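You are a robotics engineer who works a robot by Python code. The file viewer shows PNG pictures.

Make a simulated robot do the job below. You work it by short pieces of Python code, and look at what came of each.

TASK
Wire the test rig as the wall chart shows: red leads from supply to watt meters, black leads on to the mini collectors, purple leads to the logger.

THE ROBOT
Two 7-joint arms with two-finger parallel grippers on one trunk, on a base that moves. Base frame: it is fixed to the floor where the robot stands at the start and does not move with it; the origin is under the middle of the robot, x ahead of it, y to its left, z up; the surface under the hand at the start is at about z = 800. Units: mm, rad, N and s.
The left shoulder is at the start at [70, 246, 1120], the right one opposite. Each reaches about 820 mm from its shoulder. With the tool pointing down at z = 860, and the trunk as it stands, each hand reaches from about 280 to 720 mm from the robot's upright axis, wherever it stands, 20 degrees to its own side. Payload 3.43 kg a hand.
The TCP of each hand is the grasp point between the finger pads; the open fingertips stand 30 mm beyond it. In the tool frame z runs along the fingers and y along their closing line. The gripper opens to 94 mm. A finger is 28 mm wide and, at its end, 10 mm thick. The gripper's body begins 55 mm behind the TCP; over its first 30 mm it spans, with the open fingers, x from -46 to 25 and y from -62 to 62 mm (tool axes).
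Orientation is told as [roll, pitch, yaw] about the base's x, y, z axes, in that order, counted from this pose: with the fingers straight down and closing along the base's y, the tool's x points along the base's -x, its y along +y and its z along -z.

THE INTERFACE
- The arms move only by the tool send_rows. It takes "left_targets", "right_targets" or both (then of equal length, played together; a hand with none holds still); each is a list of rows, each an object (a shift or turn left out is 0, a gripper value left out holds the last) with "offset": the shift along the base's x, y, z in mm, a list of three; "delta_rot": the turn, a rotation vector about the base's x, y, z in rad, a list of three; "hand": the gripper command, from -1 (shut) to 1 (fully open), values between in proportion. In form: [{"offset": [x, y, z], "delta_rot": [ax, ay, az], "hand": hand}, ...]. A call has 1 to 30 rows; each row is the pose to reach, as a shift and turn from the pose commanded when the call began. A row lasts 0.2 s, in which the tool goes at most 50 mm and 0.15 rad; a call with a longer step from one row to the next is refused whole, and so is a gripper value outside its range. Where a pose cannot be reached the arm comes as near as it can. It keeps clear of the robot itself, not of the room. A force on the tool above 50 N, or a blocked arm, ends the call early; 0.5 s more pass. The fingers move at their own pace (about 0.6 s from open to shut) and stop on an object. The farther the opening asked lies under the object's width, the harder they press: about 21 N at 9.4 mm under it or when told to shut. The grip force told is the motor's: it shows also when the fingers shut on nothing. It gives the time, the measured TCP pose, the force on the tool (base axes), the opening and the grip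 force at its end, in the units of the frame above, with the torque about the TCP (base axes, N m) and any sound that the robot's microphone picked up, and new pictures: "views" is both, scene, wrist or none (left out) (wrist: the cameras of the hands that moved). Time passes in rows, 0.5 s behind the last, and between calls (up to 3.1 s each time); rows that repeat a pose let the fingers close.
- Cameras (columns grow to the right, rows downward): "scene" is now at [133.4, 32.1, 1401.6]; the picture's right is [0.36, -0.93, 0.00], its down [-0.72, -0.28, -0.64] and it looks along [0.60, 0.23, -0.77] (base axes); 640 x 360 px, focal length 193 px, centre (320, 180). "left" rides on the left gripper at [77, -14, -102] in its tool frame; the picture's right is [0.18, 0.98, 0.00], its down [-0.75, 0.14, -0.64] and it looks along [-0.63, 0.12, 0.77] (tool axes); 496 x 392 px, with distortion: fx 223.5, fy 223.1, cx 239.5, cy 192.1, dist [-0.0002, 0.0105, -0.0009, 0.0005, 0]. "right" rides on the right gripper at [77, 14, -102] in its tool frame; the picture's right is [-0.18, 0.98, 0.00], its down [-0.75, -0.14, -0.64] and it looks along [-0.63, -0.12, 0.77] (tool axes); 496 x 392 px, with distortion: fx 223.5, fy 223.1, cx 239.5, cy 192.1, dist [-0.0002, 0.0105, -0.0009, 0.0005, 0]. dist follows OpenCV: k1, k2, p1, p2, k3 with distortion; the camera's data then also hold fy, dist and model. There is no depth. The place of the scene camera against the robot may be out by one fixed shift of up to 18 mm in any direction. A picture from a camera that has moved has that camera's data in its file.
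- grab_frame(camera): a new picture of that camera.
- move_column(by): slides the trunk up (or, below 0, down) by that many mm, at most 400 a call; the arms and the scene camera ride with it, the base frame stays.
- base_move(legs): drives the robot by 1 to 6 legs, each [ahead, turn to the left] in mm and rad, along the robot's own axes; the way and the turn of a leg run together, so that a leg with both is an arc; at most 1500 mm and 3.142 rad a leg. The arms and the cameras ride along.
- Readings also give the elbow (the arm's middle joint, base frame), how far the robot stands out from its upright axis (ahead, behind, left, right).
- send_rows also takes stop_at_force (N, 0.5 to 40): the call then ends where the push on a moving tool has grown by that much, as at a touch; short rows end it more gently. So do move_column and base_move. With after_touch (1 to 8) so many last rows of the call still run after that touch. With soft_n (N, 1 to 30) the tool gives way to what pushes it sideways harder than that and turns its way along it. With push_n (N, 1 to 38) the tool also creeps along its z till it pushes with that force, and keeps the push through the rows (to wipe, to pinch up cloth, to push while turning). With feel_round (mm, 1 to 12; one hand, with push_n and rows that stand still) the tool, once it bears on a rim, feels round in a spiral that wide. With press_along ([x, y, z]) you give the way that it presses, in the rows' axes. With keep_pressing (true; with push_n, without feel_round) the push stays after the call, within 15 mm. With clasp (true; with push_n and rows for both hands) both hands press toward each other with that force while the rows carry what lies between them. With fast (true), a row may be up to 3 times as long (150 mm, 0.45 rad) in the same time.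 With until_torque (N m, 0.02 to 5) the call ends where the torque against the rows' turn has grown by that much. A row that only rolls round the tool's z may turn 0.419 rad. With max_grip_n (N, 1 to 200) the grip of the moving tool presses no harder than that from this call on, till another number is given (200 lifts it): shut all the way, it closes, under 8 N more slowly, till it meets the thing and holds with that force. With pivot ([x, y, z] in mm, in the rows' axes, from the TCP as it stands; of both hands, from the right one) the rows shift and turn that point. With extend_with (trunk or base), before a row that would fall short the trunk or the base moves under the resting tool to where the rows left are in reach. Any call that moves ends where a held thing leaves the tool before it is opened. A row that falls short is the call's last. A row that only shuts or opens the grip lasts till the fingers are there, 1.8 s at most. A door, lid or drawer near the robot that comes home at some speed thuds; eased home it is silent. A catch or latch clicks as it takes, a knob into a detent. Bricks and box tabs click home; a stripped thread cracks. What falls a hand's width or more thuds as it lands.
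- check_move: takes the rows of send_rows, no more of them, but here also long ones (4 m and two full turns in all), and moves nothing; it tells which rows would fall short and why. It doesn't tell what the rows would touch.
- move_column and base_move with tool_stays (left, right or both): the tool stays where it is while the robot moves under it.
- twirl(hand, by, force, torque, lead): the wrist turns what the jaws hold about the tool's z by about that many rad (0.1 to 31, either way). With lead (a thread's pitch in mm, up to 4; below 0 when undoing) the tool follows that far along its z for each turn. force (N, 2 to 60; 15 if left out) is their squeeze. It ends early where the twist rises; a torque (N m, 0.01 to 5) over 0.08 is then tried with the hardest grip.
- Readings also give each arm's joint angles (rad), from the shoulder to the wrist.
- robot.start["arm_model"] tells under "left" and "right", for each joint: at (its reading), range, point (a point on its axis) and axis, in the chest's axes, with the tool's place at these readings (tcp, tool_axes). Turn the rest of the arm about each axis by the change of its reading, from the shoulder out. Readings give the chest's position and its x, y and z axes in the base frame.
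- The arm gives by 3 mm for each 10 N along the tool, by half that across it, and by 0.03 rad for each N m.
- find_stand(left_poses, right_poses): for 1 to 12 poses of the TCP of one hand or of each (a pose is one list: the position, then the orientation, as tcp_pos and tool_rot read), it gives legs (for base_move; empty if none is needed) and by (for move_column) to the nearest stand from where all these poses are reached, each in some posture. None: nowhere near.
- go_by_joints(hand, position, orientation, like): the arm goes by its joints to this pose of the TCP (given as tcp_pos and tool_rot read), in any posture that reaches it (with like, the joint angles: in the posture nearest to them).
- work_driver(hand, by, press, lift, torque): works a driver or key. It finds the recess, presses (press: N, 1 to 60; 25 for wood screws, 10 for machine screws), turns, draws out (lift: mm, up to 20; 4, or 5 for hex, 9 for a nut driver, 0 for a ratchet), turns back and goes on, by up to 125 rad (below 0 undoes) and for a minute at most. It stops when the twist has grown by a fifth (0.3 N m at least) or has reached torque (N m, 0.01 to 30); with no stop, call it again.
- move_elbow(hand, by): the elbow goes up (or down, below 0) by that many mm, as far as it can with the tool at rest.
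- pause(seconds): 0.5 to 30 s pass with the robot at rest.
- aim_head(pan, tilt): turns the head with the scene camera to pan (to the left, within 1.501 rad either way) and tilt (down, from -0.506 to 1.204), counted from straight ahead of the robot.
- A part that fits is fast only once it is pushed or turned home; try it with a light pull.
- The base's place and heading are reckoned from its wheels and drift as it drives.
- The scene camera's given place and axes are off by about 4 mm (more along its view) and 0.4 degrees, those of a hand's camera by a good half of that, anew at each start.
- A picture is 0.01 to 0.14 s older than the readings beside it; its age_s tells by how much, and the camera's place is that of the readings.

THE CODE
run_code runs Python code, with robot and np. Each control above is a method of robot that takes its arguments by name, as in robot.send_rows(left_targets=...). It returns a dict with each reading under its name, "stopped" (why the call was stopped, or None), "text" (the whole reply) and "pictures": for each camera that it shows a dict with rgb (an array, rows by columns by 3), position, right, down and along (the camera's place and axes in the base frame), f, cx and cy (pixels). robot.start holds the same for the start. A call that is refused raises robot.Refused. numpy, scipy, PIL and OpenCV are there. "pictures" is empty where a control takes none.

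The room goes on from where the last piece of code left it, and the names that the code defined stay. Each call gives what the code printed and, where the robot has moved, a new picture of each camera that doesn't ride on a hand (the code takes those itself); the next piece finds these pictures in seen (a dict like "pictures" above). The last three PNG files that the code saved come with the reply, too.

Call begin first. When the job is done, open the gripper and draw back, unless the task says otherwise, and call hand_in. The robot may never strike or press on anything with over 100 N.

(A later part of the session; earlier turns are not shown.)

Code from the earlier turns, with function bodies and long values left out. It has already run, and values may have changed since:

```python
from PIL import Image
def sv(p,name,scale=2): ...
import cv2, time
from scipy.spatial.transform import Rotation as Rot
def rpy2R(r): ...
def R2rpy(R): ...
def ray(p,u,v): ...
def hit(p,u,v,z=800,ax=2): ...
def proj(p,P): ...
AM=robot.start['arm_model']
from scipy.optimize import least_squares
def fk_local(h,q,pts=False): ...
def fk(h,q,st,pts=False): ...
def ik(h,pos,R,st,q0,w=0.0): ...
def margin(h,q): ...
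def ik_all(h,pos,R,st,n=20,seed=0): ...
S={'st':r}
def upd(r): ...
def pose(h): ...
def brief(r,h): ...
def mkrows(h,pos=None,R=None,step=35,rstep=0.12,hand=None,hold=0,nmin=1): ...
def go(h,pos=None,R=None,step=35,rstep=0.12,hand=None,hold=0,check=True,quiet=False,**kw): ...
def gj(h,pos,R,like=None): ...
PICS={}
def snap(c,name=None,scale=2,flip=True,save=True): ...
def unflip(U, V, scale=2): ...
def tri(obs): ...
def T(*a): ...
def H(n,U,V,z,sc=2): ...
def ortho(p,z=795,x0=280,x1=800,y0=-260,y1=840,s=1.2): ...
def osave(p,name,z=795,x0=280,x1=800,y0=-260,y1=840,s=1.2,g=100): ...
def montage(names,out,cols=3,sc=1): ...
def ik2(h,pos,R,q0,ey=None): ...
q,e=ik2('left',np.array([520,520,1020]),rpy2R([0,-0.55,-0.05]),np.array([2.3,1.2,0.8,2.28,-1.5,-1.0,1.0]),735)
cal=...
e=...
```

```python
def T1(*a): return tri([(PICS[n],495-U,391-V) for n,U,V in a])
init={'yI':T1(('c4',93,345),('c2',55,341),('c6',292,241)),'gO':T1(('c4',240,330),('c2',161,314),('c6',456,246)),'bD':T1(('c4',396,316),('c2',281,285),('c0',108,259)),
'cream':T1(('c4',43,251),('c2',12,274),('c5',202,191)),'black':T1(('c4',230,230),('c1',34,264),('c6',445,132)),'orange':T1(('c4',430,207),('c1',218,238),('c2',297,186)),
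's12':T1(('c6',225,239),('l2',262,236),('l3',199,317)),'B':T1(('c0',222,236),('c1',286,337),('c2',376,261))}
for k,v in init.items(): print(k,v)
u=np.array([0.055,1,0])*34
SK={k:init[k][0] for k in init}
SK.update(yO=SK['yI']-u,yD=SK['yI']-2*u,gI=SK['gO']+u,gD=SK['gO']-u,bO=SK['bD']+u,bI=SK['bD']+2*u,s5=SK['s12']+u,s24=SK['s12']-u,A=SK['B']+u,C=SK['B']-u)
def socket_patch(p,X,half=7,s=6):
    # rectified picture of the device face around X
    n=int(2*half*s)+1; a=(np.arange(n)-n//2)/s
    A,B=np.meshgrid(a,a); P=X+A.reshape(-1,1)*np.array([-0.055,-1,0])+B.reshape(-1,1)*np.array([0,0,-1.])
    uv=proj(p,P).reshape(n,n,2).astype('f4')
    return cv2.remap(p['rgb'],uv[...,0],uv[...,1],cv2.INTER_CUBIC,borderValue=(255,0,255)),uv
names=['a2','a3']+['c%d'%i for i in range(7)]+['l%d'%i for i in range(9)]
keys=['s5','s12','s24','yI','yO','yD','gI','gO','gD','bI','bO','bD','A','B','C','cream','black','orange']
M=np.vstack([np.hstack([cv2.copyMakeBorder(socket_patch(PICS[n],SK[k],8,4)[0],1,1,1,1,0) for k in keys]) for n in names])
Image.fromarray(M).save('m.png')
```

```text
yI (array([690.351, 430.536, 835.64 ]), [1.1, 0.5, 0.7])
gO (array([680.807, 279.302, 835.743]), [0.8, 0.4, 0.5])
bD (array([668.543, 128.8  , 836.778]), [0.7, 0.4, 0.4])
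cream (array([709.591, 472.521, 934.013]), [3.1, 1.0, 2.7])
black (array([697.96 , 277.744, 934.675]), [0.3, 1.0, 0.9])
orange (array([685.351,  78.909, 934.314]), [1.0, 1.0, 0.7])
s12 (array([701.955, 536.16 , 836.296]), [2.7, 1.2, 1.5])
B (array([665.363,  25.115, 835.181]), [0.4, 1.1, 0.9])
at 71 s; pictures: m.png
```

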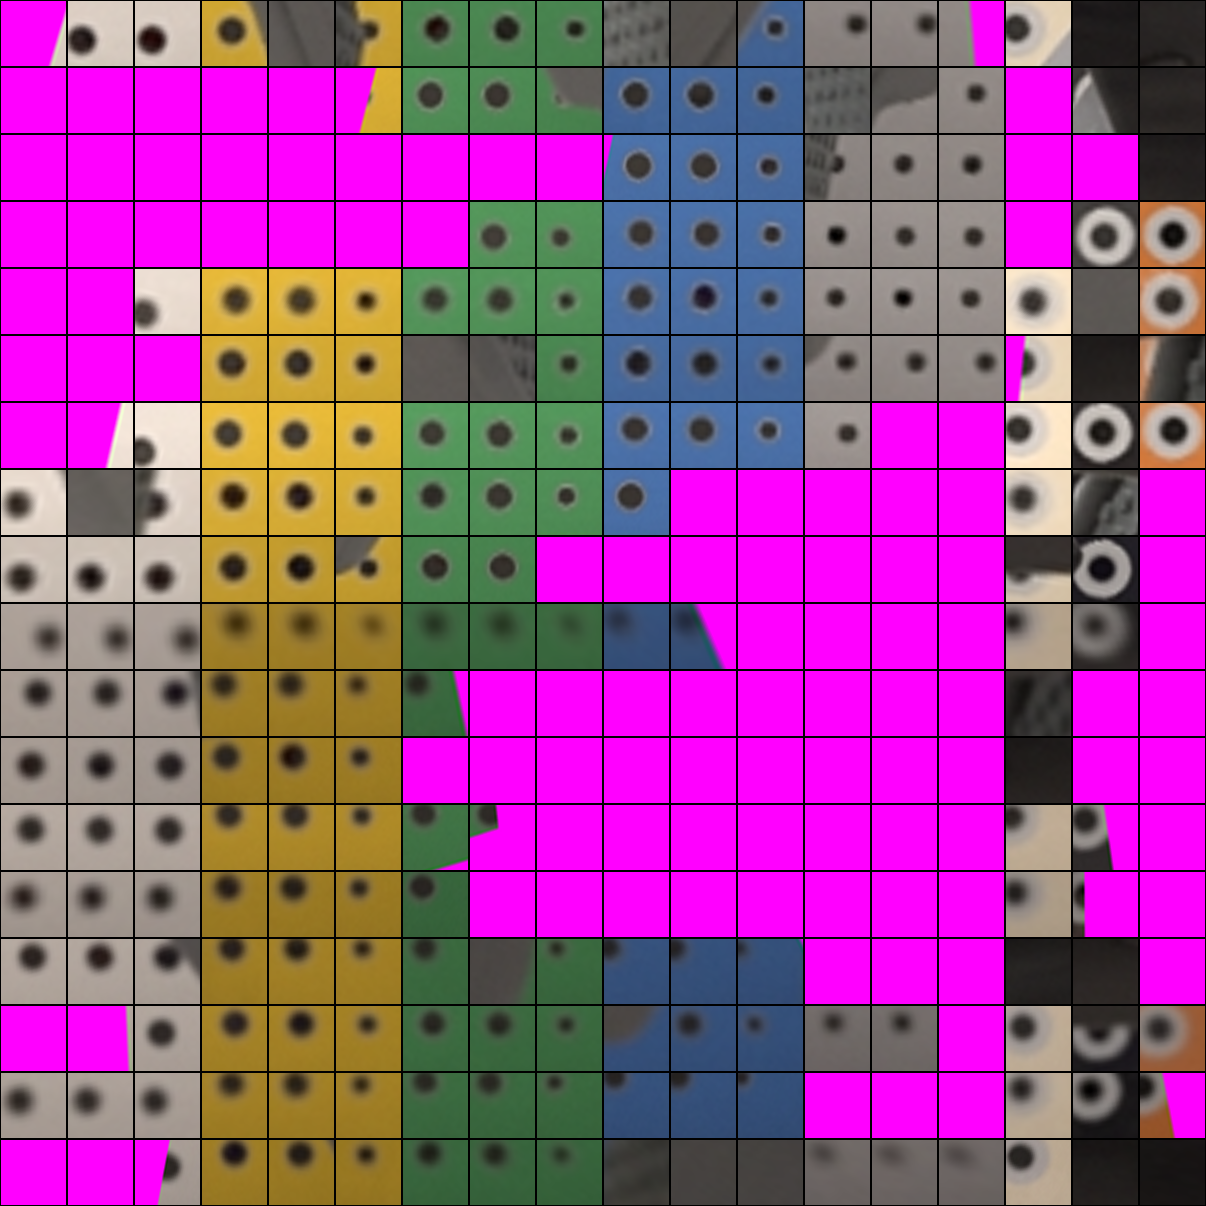

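```python
small={'yD','gD','bD','A','B','C'}
def detect(p,k,X=None,search=8,thr=0.86):
    X=SK[k] if X is None else X
    s=6; rad=2.05 if k in small else 3.05; th=rad+2.0
    im,uv=socket_patch(p,X,search+th,s)
    g=im.astype('f4').mean(2)
    n=int(2*th*s)//2*2+1; a=(np.arange(n)-n//2)/s; rr=np.hypot(*np.meshgrid(a,a))
    dist=np.linalg.norm(X-p['position']); bl=max(0.5,dist/223*(1.3 if p.get('hand')=='left' else 0.8))
    t=cv2.GaussianBlur((rr>rad).astype('f4'),(0,0),bl*s*0.7,borderType=cv2.BORDER_REPLICATE)
    mask=(rr<=th).astype('f4')
    c=np.nan_to_num(cv2.matchTemplate(g,t,cv2.TM_CCOEFF_NORMED,mask=mask),nan=0,posinf=0,neginf=0)
    j,i=np.unravel_index(c.argmax(),c.shape)
    if c[j,i]<thr or c[j,i]>1.001 or min(i,j)<1 or i>=c.shape[1]-1 or j>=c.shape[0]-1: return None
    di=0.5*(c[j,i-1]-c[j,i+1])/(c[j,i-1]-2*c[j,i]+c[j,i+1]); dj=0.5*(c[j-1,i]-c[j+1,i])/(c[j-1,i]-2*c[j,i]+c[j+1,i])
    q=cv2.getRectSubPix(uv[...,0].copy(),(1,1),(float(i+di+n//2),float(j+dj+n//2)))[0,0],cv2.getRectSubPix(uv[...,1].copy(),(1,1),(float(i+di+n//2),float(j+dj+n//2)))[0,0]
    if not(4<q[0]<491 and 4<q[1]<387): return None
    return np.array(q,float),float(c[j,i])
for n in names: PICS[n]['hand']='left' if n[0]=='l' else 'right'
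OBS=[]
for n in names:
    for k in keys:
        d=detect(PICS[n],k,thr=0.9)
        if d: OBS.append((n,k,d[0]))
print(len(OBS))
def corr(p,x,extra=None):
    # x: rotvec(cam frame, mrad) + translation (cam frame, mm)
    C=np.array([p['right'],p['down'],p['along']]).T
    U,_,Vt=np.linalg.svd(C); C=U@Vt
    q=dict(p); q['position']=np.array(p['position'])+C@x[3:6]; C2=C@cv2.Rodrigues(x[:3]*1e-3)[0]
    q['right'],q['down'],q['along']=C2.T
    return q
def BA(OBS,sp=(1.5,0.4)):
    ns=sorted({o[0] for o in OBS}); nk=len(keys)
    by={n:([keys.index(o[1]) for o in OBS if o[0]==n],np.array([o[2] for o in OBS if o[0]==n])) for n in ns}
    x0=np.concatenate([np.array([SK[k] for k in keys]).ravel(),np.zeros(12+3+6*len(ns))])
    def f(x):
        P=x[:3*nk].reshape(-1,3); he={'right':x[3*nk:3*nk+6],'left':x[3*nk+6:3*nk+12]}; dl=x[3*nk+12:3*nk+15]; e=x[3*nk+15:].reshape(-1,6); res=[]
        for i,n in enumerate(ns):
            p=PICS[n]; q=corr(p,he[p['hand']]+e[i])
            res.append(((proj(q,P[by[n][0]]+(dl if p['hand']=='left' else 0))-by[n][1])/0.15).ravel())
        res+= [(e/np.repeat(sp,3)).ravel(),he['right']/np.repeat([5,2.5],3),he['left']/np.repeat([5,2.5],3),dl/1.5]
        return np.concatenate(res)
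    s=least_squares(f,x0,loss='soft_l1',f_scale=2,max_nfev=40)
    x=s.x; return x[:3*nk].reshape(-1,3),{'right':x[3*nk:3*nk+6],'left':x[3*nk+6:3*nk+12]},x[3*nk+12:3*nk+15],dict(zip(ns,x[3*nk+15:].reshape(-1,6))),s
P,HE,DL,E,s=BA(OBS)
print(HE,DL); print('px rms',np.sqrt(np.mean((s.fun[:2*len(OBS)]*0.15)**2)),np.abs(s.fun[:2*len(OBS)]*0.15).max())
for k,p_ in zip(keys,P): print(k,p_,sum(o[1]==k for o in OBS))
for n in E: print(n,E[n])
```

```text
178
{'right': array([-1.374,  6.972,  1.012,  2.97 ,  0.345,  0.043]), 'left': array([-3.366,  4.042, -0.263,  1.866, -2.45 , -2.843])} [ 1.657 -0.285 -0.457]
px rms 0.04052029341163046 0.17717863497603048
s5 [695.205 572.184 838.636] 9
s12 [693.338 538.286 838.612] 9
s24 [691.355 504.389 838.631] 12
yI [687.339 434.636 838.58 ] 15
yO [685.39  400.761 838.591] 14
yD [683.381 366.837 838.564] 14
gI [680.644 318.028 838.57 ] 14
gO [678.688 284.155 838.48 ] 11
gD [676.776 250.209 838.462] 11
bI [673.984 201.409 838.395] 10
bO [671.98  167.471 838.434] 9
bD [670.042 133.59  838.381] 9
A [666.085  63.786 838.273] 7
B [664.133  29.846 838.24 ] 7
C [662.228  -4.076 838.165] 6
cream [709.008 482.335 936.509] 10
black [697.525 282.991 936.423] 6
orange [686.028  83.576 936.261] 5
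a2 [ 0.926 -0.136  1.899  0.639 -0.372  0.917]
a3 [ 0.997 -0.546 -0.149 -0.278 -0.22  -0.874]
c0 [-0.435  0.073 -0.385 -0.059  0.115 -0.002]
c1 [-1.681 -0.235  0.282  0.438  0.257  0.714]
c2 [ 0.491  0.412  0.062 -0.221  0.081 -1.358]
c3 [-0.66   0.791 -0.346  0.005  0.109  0.281]
c4 [ 0.882 -0.165 -0.645 -0.005 -0.281  0.137]
c5 [ 0.447 -0.076 -0.014 -0.149 -0.104 -0.567]
c6 [-1.289  0.42  -0.34  -0.138  0.43   0.216]
l0 [-0.418  1.759 -0.768  0.25   0.01   0.044]
l1 [ 0.727 -2.01   0.387 -0.264 -0.099 -0.317]
l2 [-1.906 -0.627 -0.172 -0.353  0.531  0.386]
l3 [ 0.339  0.204  0.662  0.314 -0.335  0.016]
l4 [-0.388  0.227 -1.235  0.127  0.133  0.14 ]
l5 [ 1.17   2.32   0.289  0.023 -0.534 -0.396]
l6 [-1.229  0.721  0.573  0.718  0.591  0.995]
l7 [ 0.169 -1.255  1.792 -0.702  0.082 -0.733]
l8 [ 1.007 -0.726 -1.561 -0.069 -0.384 -0.042]
at 71 s; pictures: none, as the robot has not moved
```

```python
SK=dict(zip(keys,P)); YAW=-0.057; NX=np.array([np.cos(YAW),np.sin(YAW),0]); NY=np.array([-np.sin(YAW),np.cos(YAW),0]); NZ=np.array([0,0,1.])
def snap(c,name=None,scale=2,flip=True,save=True):
    p=robot.grab_frame(camera=c)['pictures'][c]
    if c!='scene':
        p=corr(p,HE[c]); p['tcp'],p['R']=pose(c); p['hand']=c
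    name=name or c; PICS[name]=p
    if save:
        im=Image.fromarray(p['rgb']); im=im.resize((int(im.width*scale),int(im.height*scale)),Image.LANCZOS)
        if flip and c!='scene': im=im.rotate(180)
        im.save(name+'.png')
    return p
for n in names+['a1']:
    PICS[n].setdefault('hand','right'); PICS[n]=corr(PICS[n],HE[PICS[n]['hand']])
def toolhit(p,U,V,ax,val,sc=2):
    o,d=ray(p,*unflip(U,V,sc)); o=p['R'].T@(o-p['tcp']); d=p['R'].T@d
    return o+d*(val-o[ax])/d[ax]
p=PICS['a3']
for U,V,y in[(373,541,47),(374,463,47),(673,488,-47),(643,425,-47)]: print(toolhit(p,U,V,1,y))
for h,n in(('right','a3'),('left','l3')):
    p=PICS[n]; print(h,p['R'].T@(p['position']-p['tcp']))
go('left',[600,560,960],rpy2R([0,-0.2,-0.3]))
go('left',[620,660,900],rpy2R([0,0.35,-0.3]),hold=2)
snap('left','h1')
osave(PICS['h1'],'o',z=796,x0=400,x1=720,y0=440,y1=820,s=3,g=50)
```

```text
[17.264 47.    25.457]
[-9.456 47.    24.917]
[ 16.266 -47.     27.128]
[ -9.669 -47.     27.624]
right [  76.012   15.612 -101.514]
left [  80.086  -13.317 -103.342]
left pos [600.3, 561.5, 958.8] rot [-0.001, -0.2, -0.302] F [-0.4, 0.4, -0.4] M [-0.03, -0.02, -0.02] w 94.1 gf 0.1 q [ 2.38  0.93  0.58  1.66 -0.83 -1.25  0.54] | None ["left joints allow a turn about the tool's z of: [3.665, -3.665]"]
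left pos [618.6, 660.2, 901.3] rot [0.007, 0.355, -0.302] F [0.2, -0.5, -1.1] M [-0.03, -0.02, 0.05] w 94.1 gf 0.0 q [ 1.89  0.58  0.56  0.82 -0.26 -1.89  0.32] | None ["left joints allow a turn about the tool's z of: [3.665, -2.967]"]
at 75 s; pictures: scene, h1.png, o.png
```

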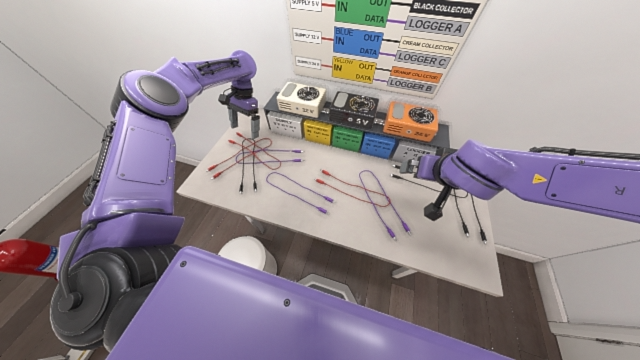

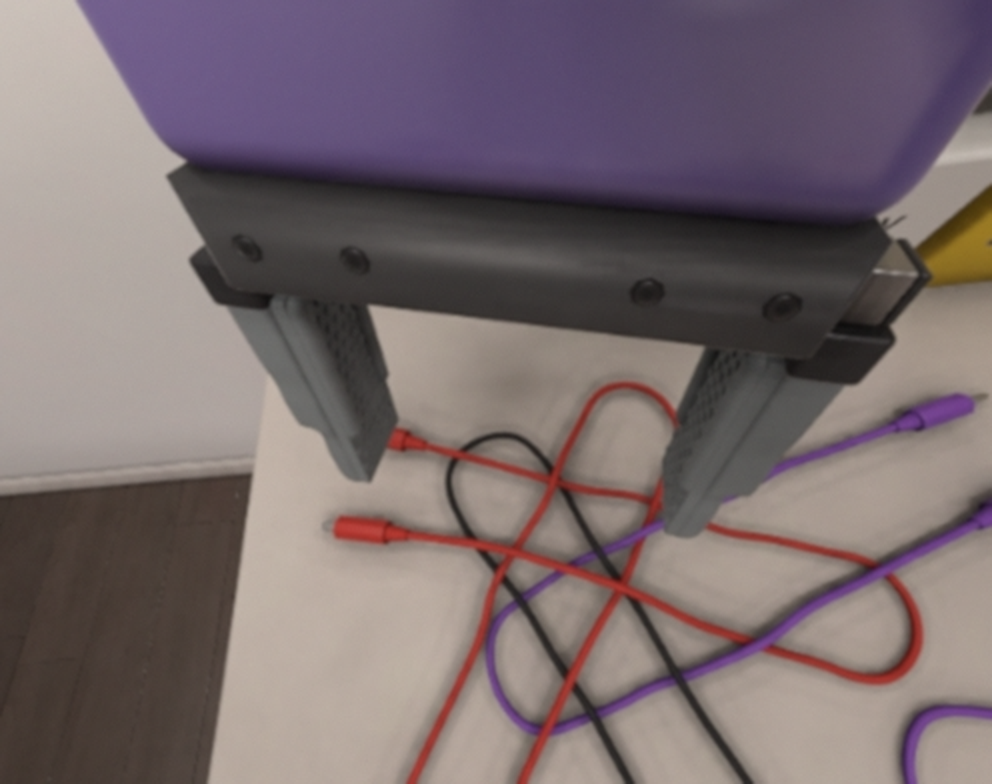

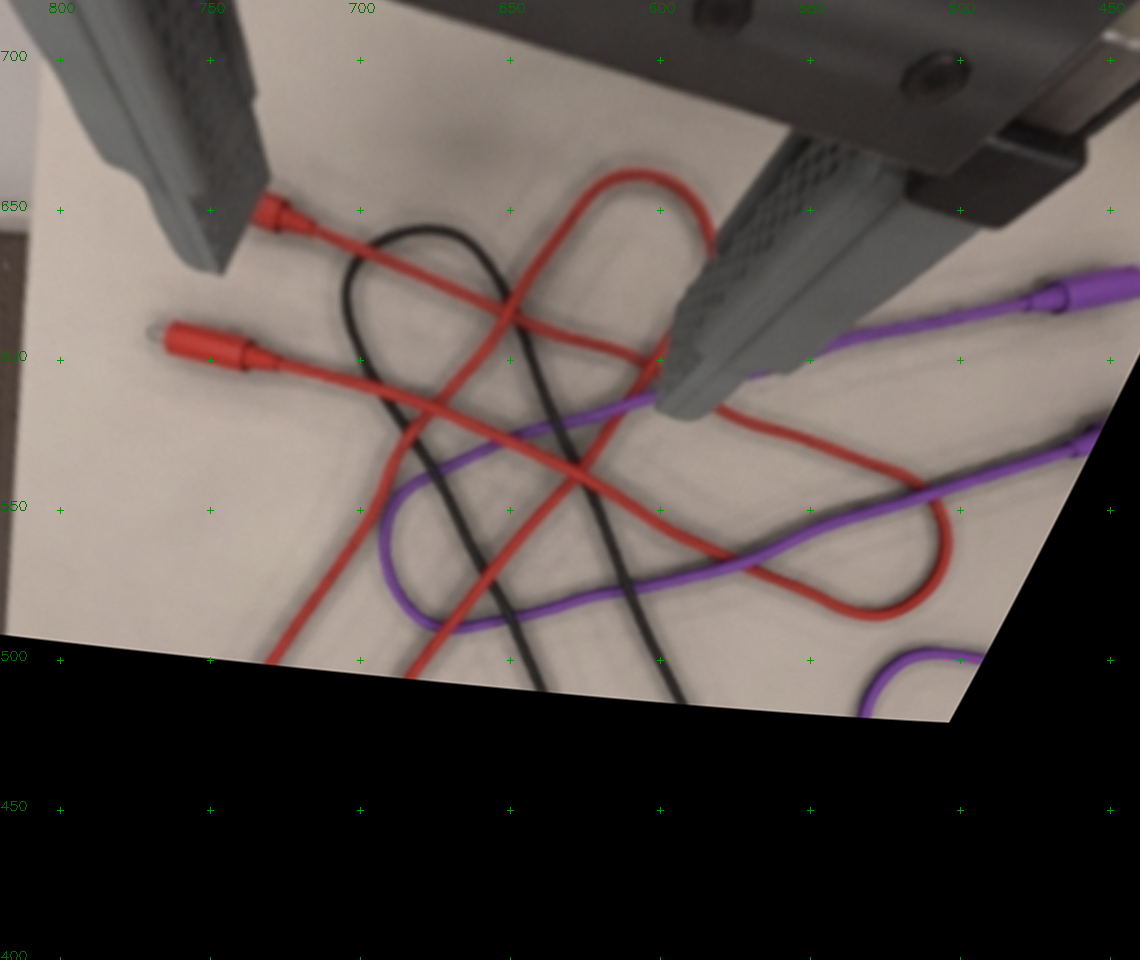

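```python
TILT=0.35
go('left',[560,560,950],rpy2R([0,-0.2,-0.2]),quiet=True)
go('left',[610,360,860],rpy2R([0,-TILT,YAW]),hand=-0.6,quiet=True)
go('left',[610,360,835],rpy2R([0,-TILT,YAW]))
def touch(h,d,dist,f=3,step=1.0):
    d=np.array(d,float); n=int(np.ceil(dist/step))
    r=upd(robot.send_rows(**{h+'_targets':[{'offset':(d*step*(i+1)).tolist()} for i in range(n)]},stop_at_force=f)); brief(r,h); return r
r=touch('left',[0,0,-1],16)
p_,R_=pose('left'); print('corner',p_+R_@[14,0,30])
go('left',p_+[0,0,5])
go('right',[560,190,900],rpy2R([0,-0.7,1.3]),hold=1)
snap('right','g')
```

```text
left pos [610.5, 359.3, 834.2] rot [0.002, -0.352, -0.062] F [0.0, -0.5, 0.3] M [0.0, -0.01, 0.0] w 19.1 gf 0.1 q [ 2.07  0.33  0.58  1.66 -1.28 -0.73  1.38] | None ["left joints allow a turn about the tool's z of: [4.363, -2.967]"]
left pos [610.8, 359.4, 833.8] rot [0.0, -0.352, -0.062] F [0.7, -0.2, 0.6] M [-0.03, -0.02, 0.0] w 19.1 gf 0.1 q [ 2.07  0.33  0.58  1.66 -1.27 -0.72  1.38] | stopped in row 3 (left hand): the force on the tool changed by as much as was asked; the commanded pose now lies on the row's line, as far along as the tool got ["left joints allow a turn about the tool's z of: [4.363, -2.967]", "stopped in row 3 (left hand): the force on the tool changed by as much as was asked; the commanded pose now lies on the row's line, as far along as the tool got"]
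corner [608.007 359.573 800.813]
left pos [609.3, 359.5, 838.7] rot [0.002, -0.352, -0.062] F [-0.1, -0.4, 0.3] M [-0.01, 0.0, -0.01] w 19.1 gf 0.1 q [ 2.08  0.33  0.58  1.67 -1.26 -0.73  1.37] | None ["left joints allow a turn about the tool's z of: [4.363, -2.967]"]
right pos [560.0, 190.2, 897.5] rot [0.001, -0.693, 1.304] F [0.2, 0.2, 0.4] M [0.01, 0.01, -0.01] w 93.8 gf 0.0 q [ 2.31 -0.01  0.28  1.7   1.12 -0.64 -1.83] | None ["right joints allow a turn about the tool's z of: [4.887, -2.793]"]
at 84 s; pictures: scene, g.png
```

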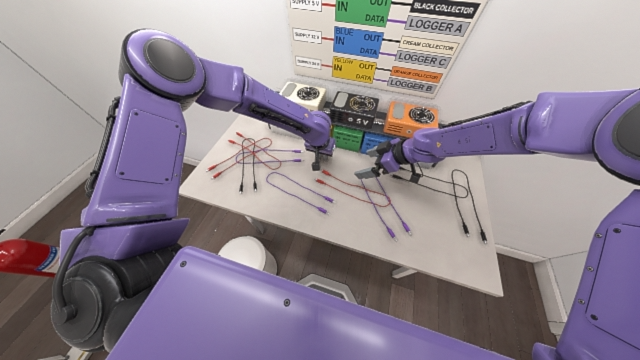

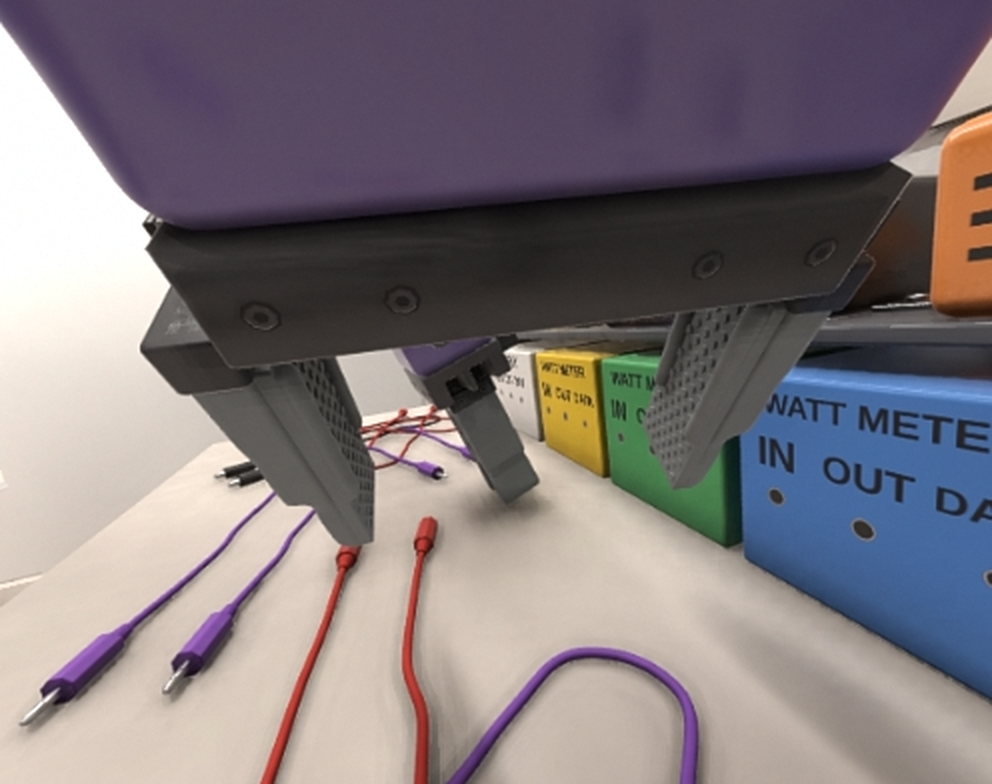

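```python
print('black tip',tri([(PICS['a3'],*unflip(687,601)),(PICS['c2'],495-340,391-360),(PICS['c0'],495-141,391-336),(PICS['c3'],495-353,391-302)]))
print('purple tip',tri([(PICS['a2'],*unflip(170,680)),(PICS['c6'],495-268,391-322),(PICS['l6'],495-39,391-376)]))
print('green corner',tri([(PICS['a3'],*unflip(104,611)),(PICS['a2'],*unflip(444,514))]))
for U,V in[(505,504),(540,482)]: print(hit(PICS['g'],*unflip(U,V),z=340,ax=1))
def rel(h,d=(0,0,0),w=(0,0,0),n=1,hold=2,hand=None,quiet=False,**kw):
    d=np.array(d,float);w=np.array(w,float)
    rows=[{'offset':(d*(i+1)/n).tolist(),'delta_rot':(w*(i+1)/n).tolist()} for i in range(n)]
    rows+=[dict(rows[-1]) for _ in range(hold)]
    if hand is not None:
        for x in rows: x['hand']=float(hand)
    r=upd(robot.send_rows(**{h+'_targets':rows},**kw))
    if not quiet or r['stopped']: brief(r,h)
    return r
for i in range(14):
    r=rel('left',[0,0,-1.5],hold=3,quiet=True); print(r['left_tcp_pos'],r['left_wrist_force'],[l for l in r['text'].split('\n') if 'mean' in l])
    if r['left_wrist_force'][2]>5: break
print(r.keys())
rel('left',[0,0,15])
```

```text
black tip (array([596.713, 100.778, 803.356]), [0.9, 0.7, 1.3, 0.7])
purple tip (array([581.978, 422.921, 803.645]), [0.4, 0.9, 1.2])
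green corner (array([680.461, 333.532, 802.036]), [0.6, 0.6])
[602.086 340.    805.419]
[629.251 340.    813.794]
[610.4, 360.1, 835.9] [0.6, -0.6, -0.4] ['left_mean force: [0.05, -0.06, 0.23]', 'right_mean force: [0.04, 0.28, 0.15]']
[610.4, 360.4, 834.5] [0.8, 0.6, -0.1] ['left_mean force: [-0.14, 0.12, -0.08]', 'right_mean force: [0.26, 0.06, 0.11]']
[610.3, 359.7, 832.9] [-0.2, 0.7, -0.1] ['left_mean force: [0.0, -0.18, 0.17]', 'right_mean force: [0.0, -0.07, 0.1]']
[610.3, 359.7, 832.9] [0.0, 0.0, 3.5] ['left_mean force: [0.06, 0.9, 2.73]', 'right_mean force: [0.12, -0.24, 0.0]']
[610.2, 359.7, 832.9] [-0.2, 1.4, 7.5] ['left_mean force: [0.11, 1.09, 6.35]', 'right_mean force: [-0.05, 0.35, -0.14]']
dict_keys(['stopped', 'text', 'clock', 'left_tcp_pos', 'left_tool_rot', 'left_wrist_force', 'left_mean force', 'left_moment', 'left_grip_width', 'left_finger_force', 'left_joint angles', 'left_elbow', 'right_tcp_pos', 'right_tool_rot', 'right_wrist_force', 'right_mean force', 'right_moment', 'right_grip_width', 'right_finger_force', 'right_joint angles', 'right_elbow', "left joints allow a turn about the tool's z of", 'trunk travel left (down, up)', 'robot x, y, heading', 'stands out', 'chest position', 'chest axes', 'head pan, tilt', 'pictures'])
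left pos [609.4, 361.0, 843.8] rot [0.002, -0.353, -0.063] F [-0.5, 0.6, 0.3] M [0.03, 0.04, -0.02] w 19.1 gf 0.1 q [ 2.1   0.33  0.58  1.68 -1.24 -0.73  1.36] | None ["left joints allow a turn about the tool's z of: [4.363, -2.967]"]
at 90 s; pictures: scene
```

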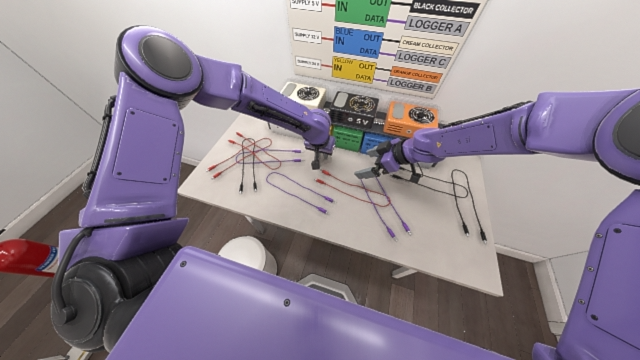

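```python
go('left',[560,560,980],rpy2R([0,-0.4,-0.2]),quiet=True)
go('right',[535,335,880],rpy2R([0,0.15,1.3]),hold=2)
snap('right','g')
osave(PICS['g'],'o',z=805,x0=480,x1=590,y0=280,y1=390,s=8,g=10)
```

```text
right pos [535.7, 334.2, 882.3] rot [0.0, 0.149, 1.299] F [-0.1, -0.1, -0.5] M [-0.05, -0.01, -0.01] w 93.8 gf 0.1 q [ 1.76 -0.34  1.04  0.87 -0.55 -1.68  0.24] | None ["right joints allow a turn about the tool's z of: [1.047, -3.491]"]
at 96 s; pictures: scene, g.png, o.png
```

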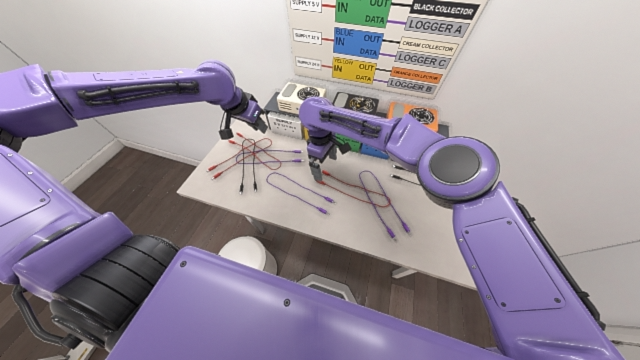

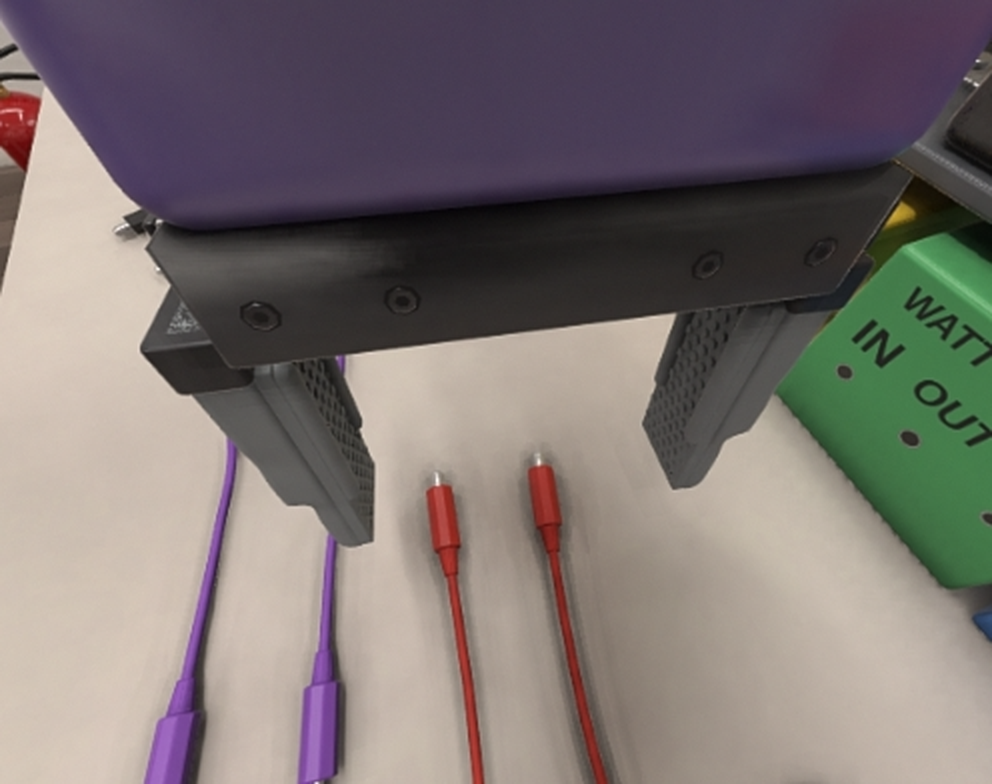

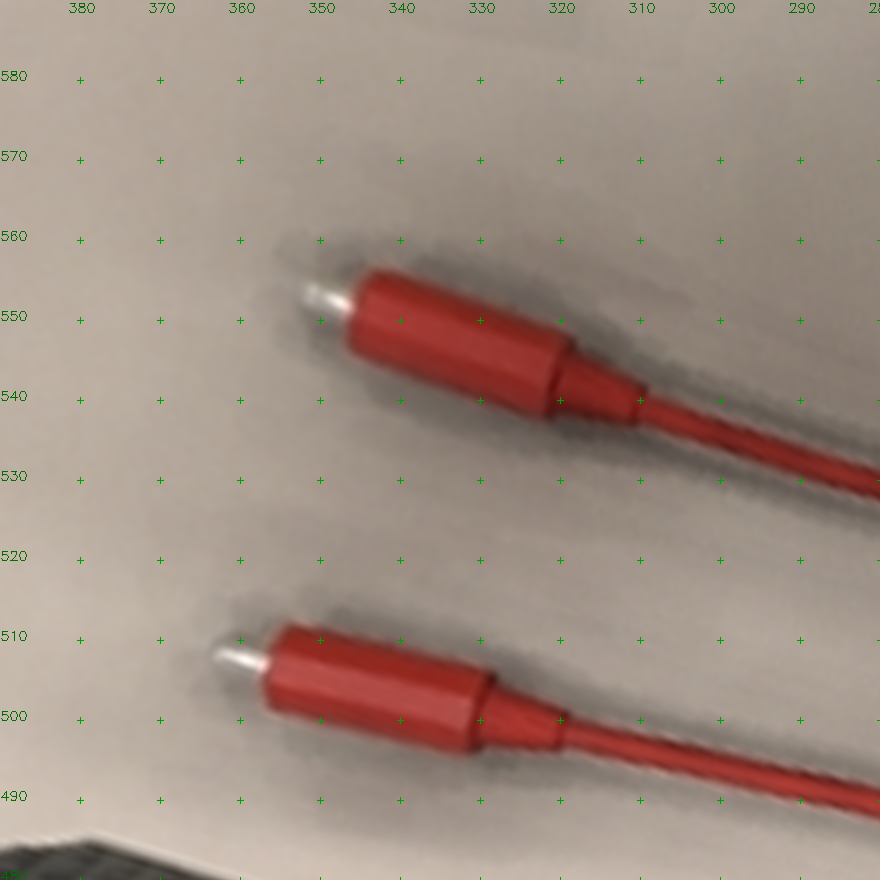

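```python
from scipy.optimize import minimize
def cmask(rgb,col):
    a=rgb.astype('f4'); R,G,B=a[...,0],a[...,1],a[...,2]
    if col=='red': return np.clip(((R-np.maximum(G,B))/(R+8)-0.17)/0.42,0,1)
    if col=='purple': return np.clip(((B-G)/(B+8)+0.05)/0.5,0,1)
    if col=='black': return np.clip((105-a.mean(2))/55,0,1)
DIM={'red':dict(r=5.0,L=24.5,pin=10.0,pr=2.75),'black':dict(r=5.0,L=24.5,pin=10.0,pr=2.75),'purple':dict(r=5.0,L=24.5,pin=14.0,pr=1.75)}
def plug_parts(F,d,col,dim=None):
    D=dim or DIM[col]; d=d/np.linalg.norm(d); a=np.cross(NZ,d); a/=np.linalg.norm(a); b=np.cross(d,a)
    t=np.arange(8)*np.pi/4+np.pi/8; ring=np.cos(t)[:,None]*a+np.sin(t)[:,None]*b
    r=D['r']/np.cos(np.pi/8); L=D['L']
    seg=lambda s0,r0,s1,r1: np.vstack([F+d*s0+ring*r0,F+d*s1+ring*r1])
    return [seg(0,r,-L,r),seg(-L,3.7,-L-10,2.4),seg(-L-10,1.8,-L-16,1.8)],np.vstack([seg(0,D['pr'],D['pin']-D['pr']*0.7,D['pr']),F+d*D['pin']+ring*D['pr']*0.3])
def render(p,parts,roi,ss=4):
    u0,v0,u1,v1=roi; im=np.zeros(((v1-v0)*ss,(u1-u0)*ss),np.uint8)
    for P in parts:
        uv=((proj(p,P)-[u0,v0]+0.5)*ss-0.5).astype('f4')
        hull=cv2.convexHull(uv)[:,0]
        cv2.fillConvexPoly(im,np.round(hull*16).astype(np.int32),255,cv2.LINE_AA,4)
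    im=cv2.resize(im.astype('f4')/255,(u1-u0,v1-v0),interpolation=cv2.INTER_AREA)
    return cv2.GaussianBlur(im,(0,0),1.1 if p['hand']=='left' else 0.6)
def getroi(p,P,m=12):
    uv=proj(p,P); return (int(max(0,uv[:,0].min()-m)),int(max(0,uv[:,1].min()-m)),int(min(496,uv[:,0].max()+m)),int(min(392,uv[:,1].max()+m)))
def dvec(yaw,el=0): return np.array([np.cos(yaw)*np.cos(el),np.sin(yaw)*np.cos(el),np.sin(el)])
def overlay(p,F,d,col,name=None,m=30,sc=6,pts=()):
    parts,pin=plug_parts(F,d,col); roi=getroi(p,np.vstack(parts+[pin]+[np.atleast_2d(x) for x in pts]),m); u0,v0,u1,v1=roi
    im=cv2.resize(p['rgb'][v0:v1,u0:u1],None,fx=sc,fy=sc,interpolation=cv2.INTER_CUBIC)
    for P in parts[:2]+[pin]:
        uv=((proj(p,P)-[u0,v0]+0.5)*sc-0.5).astype('f4'); cv2.polylines(im,[np.round(cv2.convexHull(uv)).astype(np.int32)],True,(0,255,0),1,cv2.LINE_AA)
    for X in pts:
        uv=(proj(p,X)[0]-[u0,v0]+0.5)*sc-0.5; cv2.drawMarker(im,tuple(np.round(uv).astype(int).tolist()),(0,255,255),cv2.MARKER_CROSS,9,1)
    im=im[::-1,::-1]
    if name: Image.fromarray(im).save(name+'.png')
    return im
def fit_table(p,xy,yaw,col,z=805.0,rng=5):
    x0=np.array([xy[0],xy[1],yaw*20]); M=cmask(p['rgb'],col)
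    parts,_=plug_parts(np.array([xy[0],xy[1],z]),dvec(yaw),col); roi=getroi(p,np.vstack(parts),18); u0,v0,u1,v1=roi; m=M[v0:v1,u0:u1]
    def cost(x):
        d=dvec(x[2]/20); parts,_=plug_parts(np.array([x[0],x[1],z])+d*0,d,col); r=render(p,parts,roi)
        return float((r*r-2*r*m).sum())
    best=None
    for dx,dy in[(0,0),(rng,0),(-rng,0),(0,rng),(0,-rng)]:
        xs=x0+[dx,dy,0]
        s=minimize(cost,xs,method='Nelder-Mead',options=dict(initial_simplex=xs+np.vstack([np.zeros(3),np.eye(3)*2.5]),xatol=0.05,fatol=0.05))
        if best is None or s.fun<best.fun: best=s
    x=best.x; F=np.array([x[0],x[1],z]); d=dvec(x[2]/20)
    r=render(p,plug_parts(F,d,col)[0],roi)
    return F,x[2]/20,round(-best.fun/float((r*r).sum()),2)
ims=[]
for n,xy,yw,col in[('g',(551,345),1.25,'red'),('g',(506,355),1.37,'red'),('a2',(551,345),1.25,'red'),('a1',(551,345),1.25,'red'),('a3',(596,91),1.45,'black'),('a2',(578,437),-1.3,'purple')]:
    t0=time.time(); F,yw,q=fit_table(PICS[n],xy,yw,col); print(n,F,yw,q,time.time()-t0); ims.append(overlay(PICS[n],F,dvec(yw),col,m=12))
def tile(ims,name,cols=3):
    Hh=max(i.shape[0] for i in ims);W=max(i.shape[1] for i in ims)
    ims=[np.pad(i,((0,Hh-i.shape[0]),(0,W-i.shape[1]),(0,0))) for i in ims]
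    while len(ims)%cols: ims.append(np.zeros_like(ims[0]))
    Image.fromarray(np.vstack([np.hstack(ims[i:i+cols]) for i in range(0,len(ims),cols)])).save(name+'.png')
tile(ims,'m')
```

```text
g [550.655 343.079 805.   ] 1.2351493086249685 1.09 0.4327669143676758
g [506.48  353.545 805.   ] 1.3417587381406377 1.05 0.3901398181915283
a2 [549.477 343.767 805.   ] 1.2384600900644025 1.04 0.5332179069519043
a1 [550.618 344.993 805.   ] 1.2258158640565116 1.07 0.3200807571411133
a3 [594.52   90.621 805.   ] 1.3921400760477787 1.02 0.455655574798584
a2 [577.923 438.463 805.   ] -1.2920495677097907 0.93 0.4327974319458008
at 96 s; pictures: m.png
```

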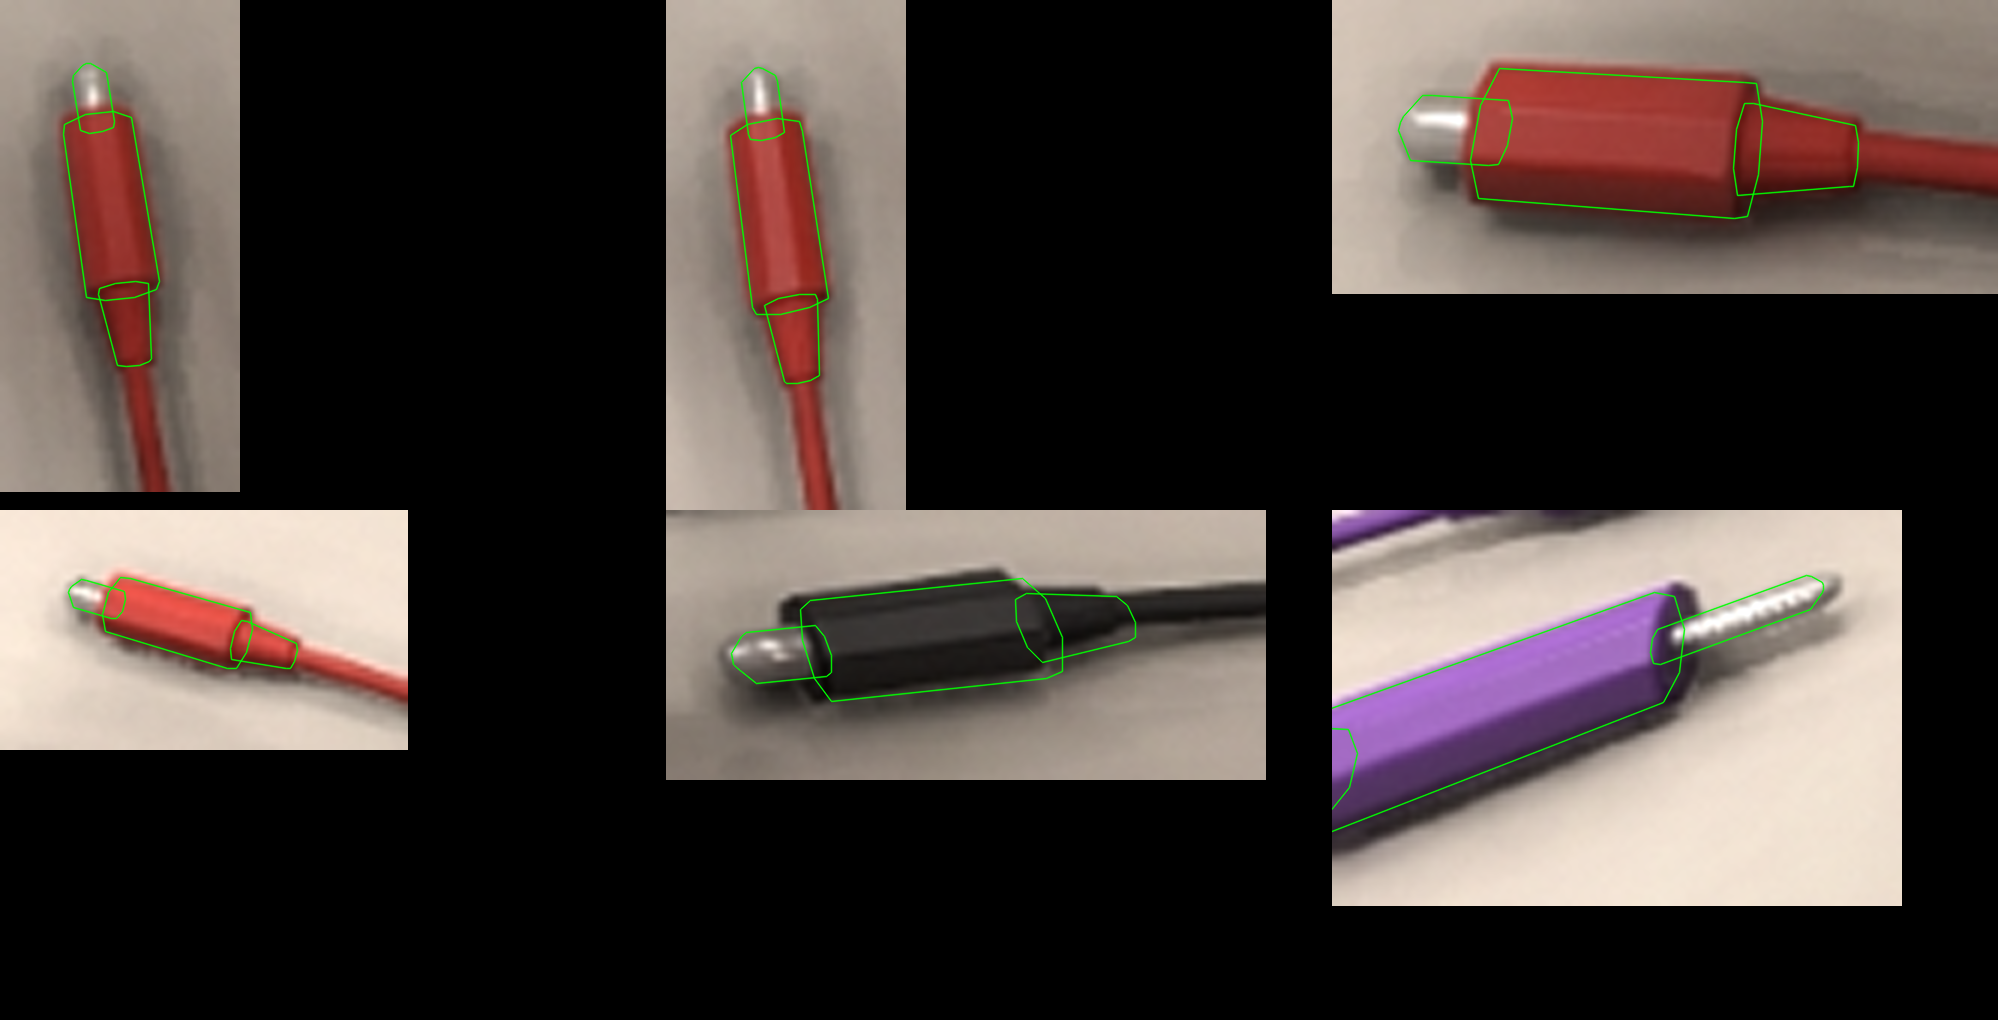

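```python
DIM={'red':dict(r=5.5,L=26,pin=9.5,pr=2.75),'black':dict(r=5.5,L=26,pin=9.5,pr=2.75),'purple':dict(r=5.5,L=26,pin=14.0,pr=1.75)}
ZT=800.0
def grasp_pose(F,yaw,tilt=0.35,gap=1.5,clear=0.8):
    R=rpy2R([0,-tilt,yaw]); d=dvec(yaw)
    fc=R@np.array([-14,0,30.]); rc=R@np.array([14,0,30.])
    p=np.array([F[0],F[1],0.])-d*gap-np.array([fc[0],fc[1],0]); p[2]=ZT+clear-rc[2]
    return p,R
def postures(h,pos,R,eys=None):
    sg=1 if h=='left' else -1; y0=240+sg*246
    out=[]
    for q0 in ([2.1,0.3,0.8,1.8,1.0,1.0,-1.6],[2.1,0.3,0.8,1.8,-1.4,-1.0,1.4],[2.1,0.3,0.8,1.8,-1.4,1.0,1.4],[2.1,0.3,0.8,1.8,1.4,-1.0,-1.4]):
        for e in (eys or (40,140)):
            q,er=ik2(h,np.array(pos,float),R,np.array(q0),y0+sg*e)
            if er<1.5 and not any(np.abs(q-o).max()<0.1 for o in out):
                out.append(q); print(h,q.round(2),'margin',margin(h,q).min().round(2),'elbow',fk(h,q,S['st'],True)[2][3].round())
    return out
F,yw,q=fit_table(PICS['g'],(551,344),1.235,'red'); print(F,yw,q)
gp,gR=grasp_pose(F,yw); print(gp)
postures('right',gp,gR,(-30,40,140)); print()
postures('right',SK['bI']+[-25,0,27],rpy2R([0,-0.35,YAW]))
```

```text
[550.677 343.283 805.   ] 1.236348785348005 0.98
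[542.491 319.727 833.782]
right [ 1.9  -0.09  0.82  1.36 -0.69 -0.7  -0.06] margin 0.31 elbow [ 364.   24. 1195.]
right [ 1.77  0.02  1.    1.36 -0.95 -0.85  0.1 ] margin 0.42 elbow [ 373.   -3. 1162.]
right [ 1.66  0.08  1.14  1.36 -1.1  -0.97  0.19] margin 0.48 elbow [ 375.  -18. 1134.]
right [ 1.41  0.15  1.46  1.36 -1.34 -1.25  0.29] margin 0.55 elbow [ 370.  -36. 1070.]
right [ 1.58  0.11  1.25  1.36 -1.19 -1.06  0.23] margin 0.51 elbow [ 375.  -26. 1114.]

right [ 1.59  0.18  1.31  1.2   0.97  1.38 -2.41] margin 0.58 elbow [ 373.  -46. 1118.]
right [ 1.42  0.2   1.56  1.2   0.68  1.55 -2.53] margin 0.48 elbow [ 369.  -51. 1077.]
right [ 1.6   0.17  1.29  1.2  -1.38 -1.36  1.51] margin 0.57 elbow [ 373.  -44. 1122.]
right [ 1.42  0.2   1.56  1.2  -1.55 -1.55  1.53] margin 0.6 elbow [ 369.  -51. 1077.]
right [ 1.65  0.16  1.21  1.2   1.08  1.31 -2.38] margin 0.56 elbow [ 374.  -41. 1134.]
right [ 1.5   0.19  1.45  1.2   0.81  1.47 -2.47] margin 0.53 elbow [ 372.  -50. 1096.]
at 96 s; pictures: none, as the robot has not moved
```

```python
def hv(w): return float(np.clip(-1+2*w/94,-1,1))
def settle(h,pos,R,tol=0.6,rtol=0.006,n=3,**kw):
    for i in range(n):
        p0,R1=pose(h); d=np.array(pos)-p0; w=Rot.from_matrix(R@R1.T).as_rotvec()
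        if np.linalg.norm(d)<tol and np.linalg.norm(w)<rtol: break
        rel(h,d,w,n=int(max(1,np.ceil(np.linalg.norm(d)/15),np.ceil(np.linalg.norm(w)/0.1))),hold=1,quiet=True,**kw)
    return pose(h)[0]-pos
def hover(h,F,yaw,col,tilt=0.35,up=25,w=30,rng=5):
    gp,gR=grasp_pose(F,yaw,tilt)
    go(h,gp+[0,0,up],gR,hand=hv(w),hold=2)
    p=snap(h,'hov'); F2,y2,q=fit_table(p,F,yaw,col,z=805.5,rng=rng); print('fit',F2,round(y2,3),q)
    overlay(p,F2,dvec(y2),col,'fit',m=40,sc=5)
    return F2,y2
F,yw=hover('right',F,yw,'red')
```

```text
right pos [541.2, 319.6, 857.6] rot [-0.001, -0.354, 1.239] F [-0.5, -0.1, -0.4] M [-0.02, 0.03, 0.01] w 30.1 gf 0.1 q [ 1.76  0.07  1.09  1.39 -0.99 -0.94  0.16] | None ["right joints allow a turn about the tool's z of: [3.491, -3.316]"]
fit [550.656 340.592 805.5  ] 1.233 0.87
at 99 s; pictures: scene, hov.png, fit.png
```

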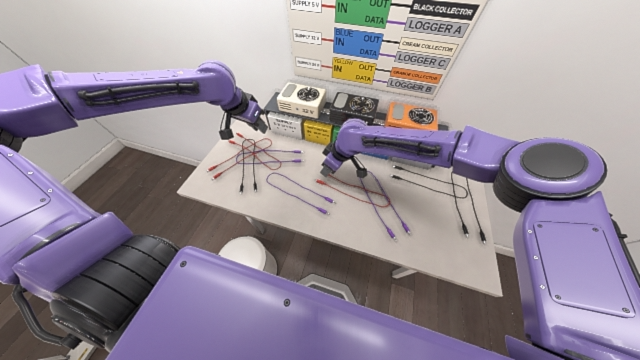

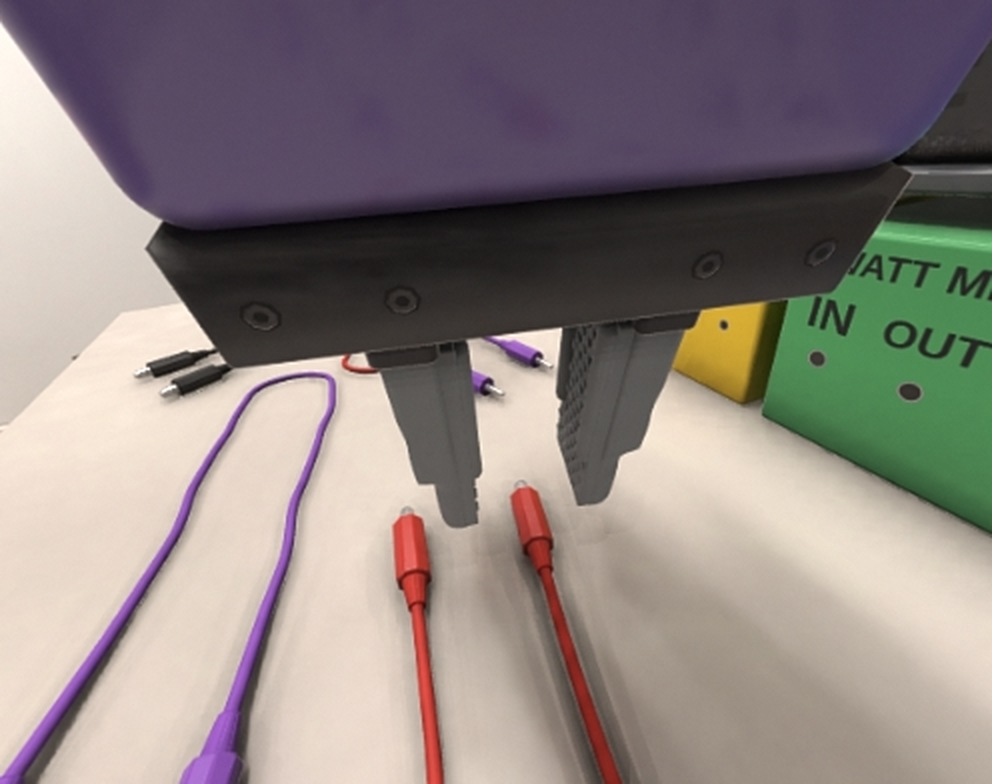

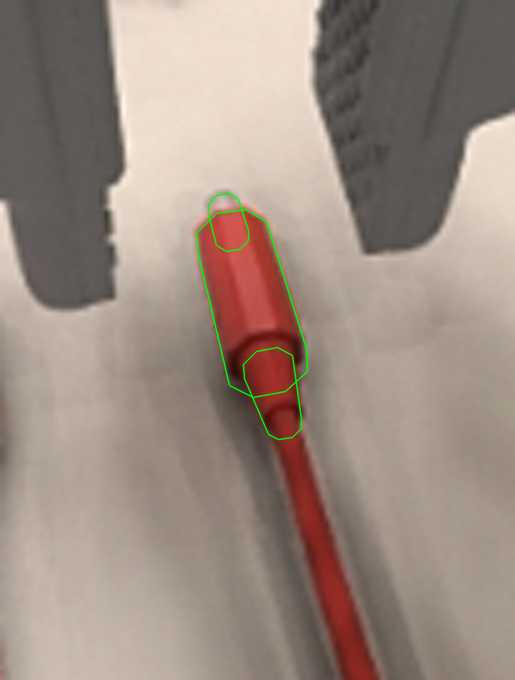

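```python
for c in DIM: DIM[c].update(r=5.15,L=25)
ZC=804.0
F,yw,q=fit_table(PICS['hov'],F,yw,'red',z=ZC); print(F,yw,q)
def descend(h,F,yaw,tilt=0.35,gap=1.5):
    gp,gR=grasp_pose(F,yaw,tilt,gap)
    go(h,gp+[0,0,4],gR,step=15,quiet=True,stop_at_force=8)
    print('err',settle(h,gp+[0,0,4],gR,tol=0.8))
    r=touch(h,[0,0,-1],9,f=2.5,step=0.7)
    p_,R_=pose(h); print('corner z',(p_+R_@[14,0,30])[2],'xy err',(p_-gp)[:2])
descend('right',F,yw)
snap('right','pre')
r=rel('right',hand=-1,hold=4)
snap('right','post')
```

```text
[551.272 341.803 804.   ] 1.23605168458283 0.99
err [-0.679  0.951  0.118]
right pos [543.6, 319.0, 833.2] rot [0.001, -0.352, 1.238] F [-0.4, -0.7, 1.0] M [-0.02, -0.02, 0.0] w 30.1 gf 0.0 q [ 1.72  0.05  1.07  1.36 -1.02 -0.9   0.14] | stopped in row 10 (right hand): the force on the tool changed by as much as was asked; the commanded pose now lies on the row's line, as far along as the tool got ["right joints allow a turn about the tool's z of: [3.491, -3.316]", "stopped in row 10 (right hand): the force on the tool changed by as much as was asked; the commanded pose now lies on the row's line, as far along as the tool got"]
corner z 800.2126007902629 xy err [0.521 0.751]
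right pos [543.6, 319.1, 833.2] rot [0.001, -0.352, 1.238] F [-0.8, -0.3, 0.2] M [-0.01, 0.01, 0.0] w 10.0 gf 20.9 q [ 1.72  0.05  1.07  1.36 -1.02 -0.9   0.14] | None ["right joints allow a turn about the tool's z of: [3.491, -3.316]"]
at 106 s; pictures: scene, pre.png, post.png
```

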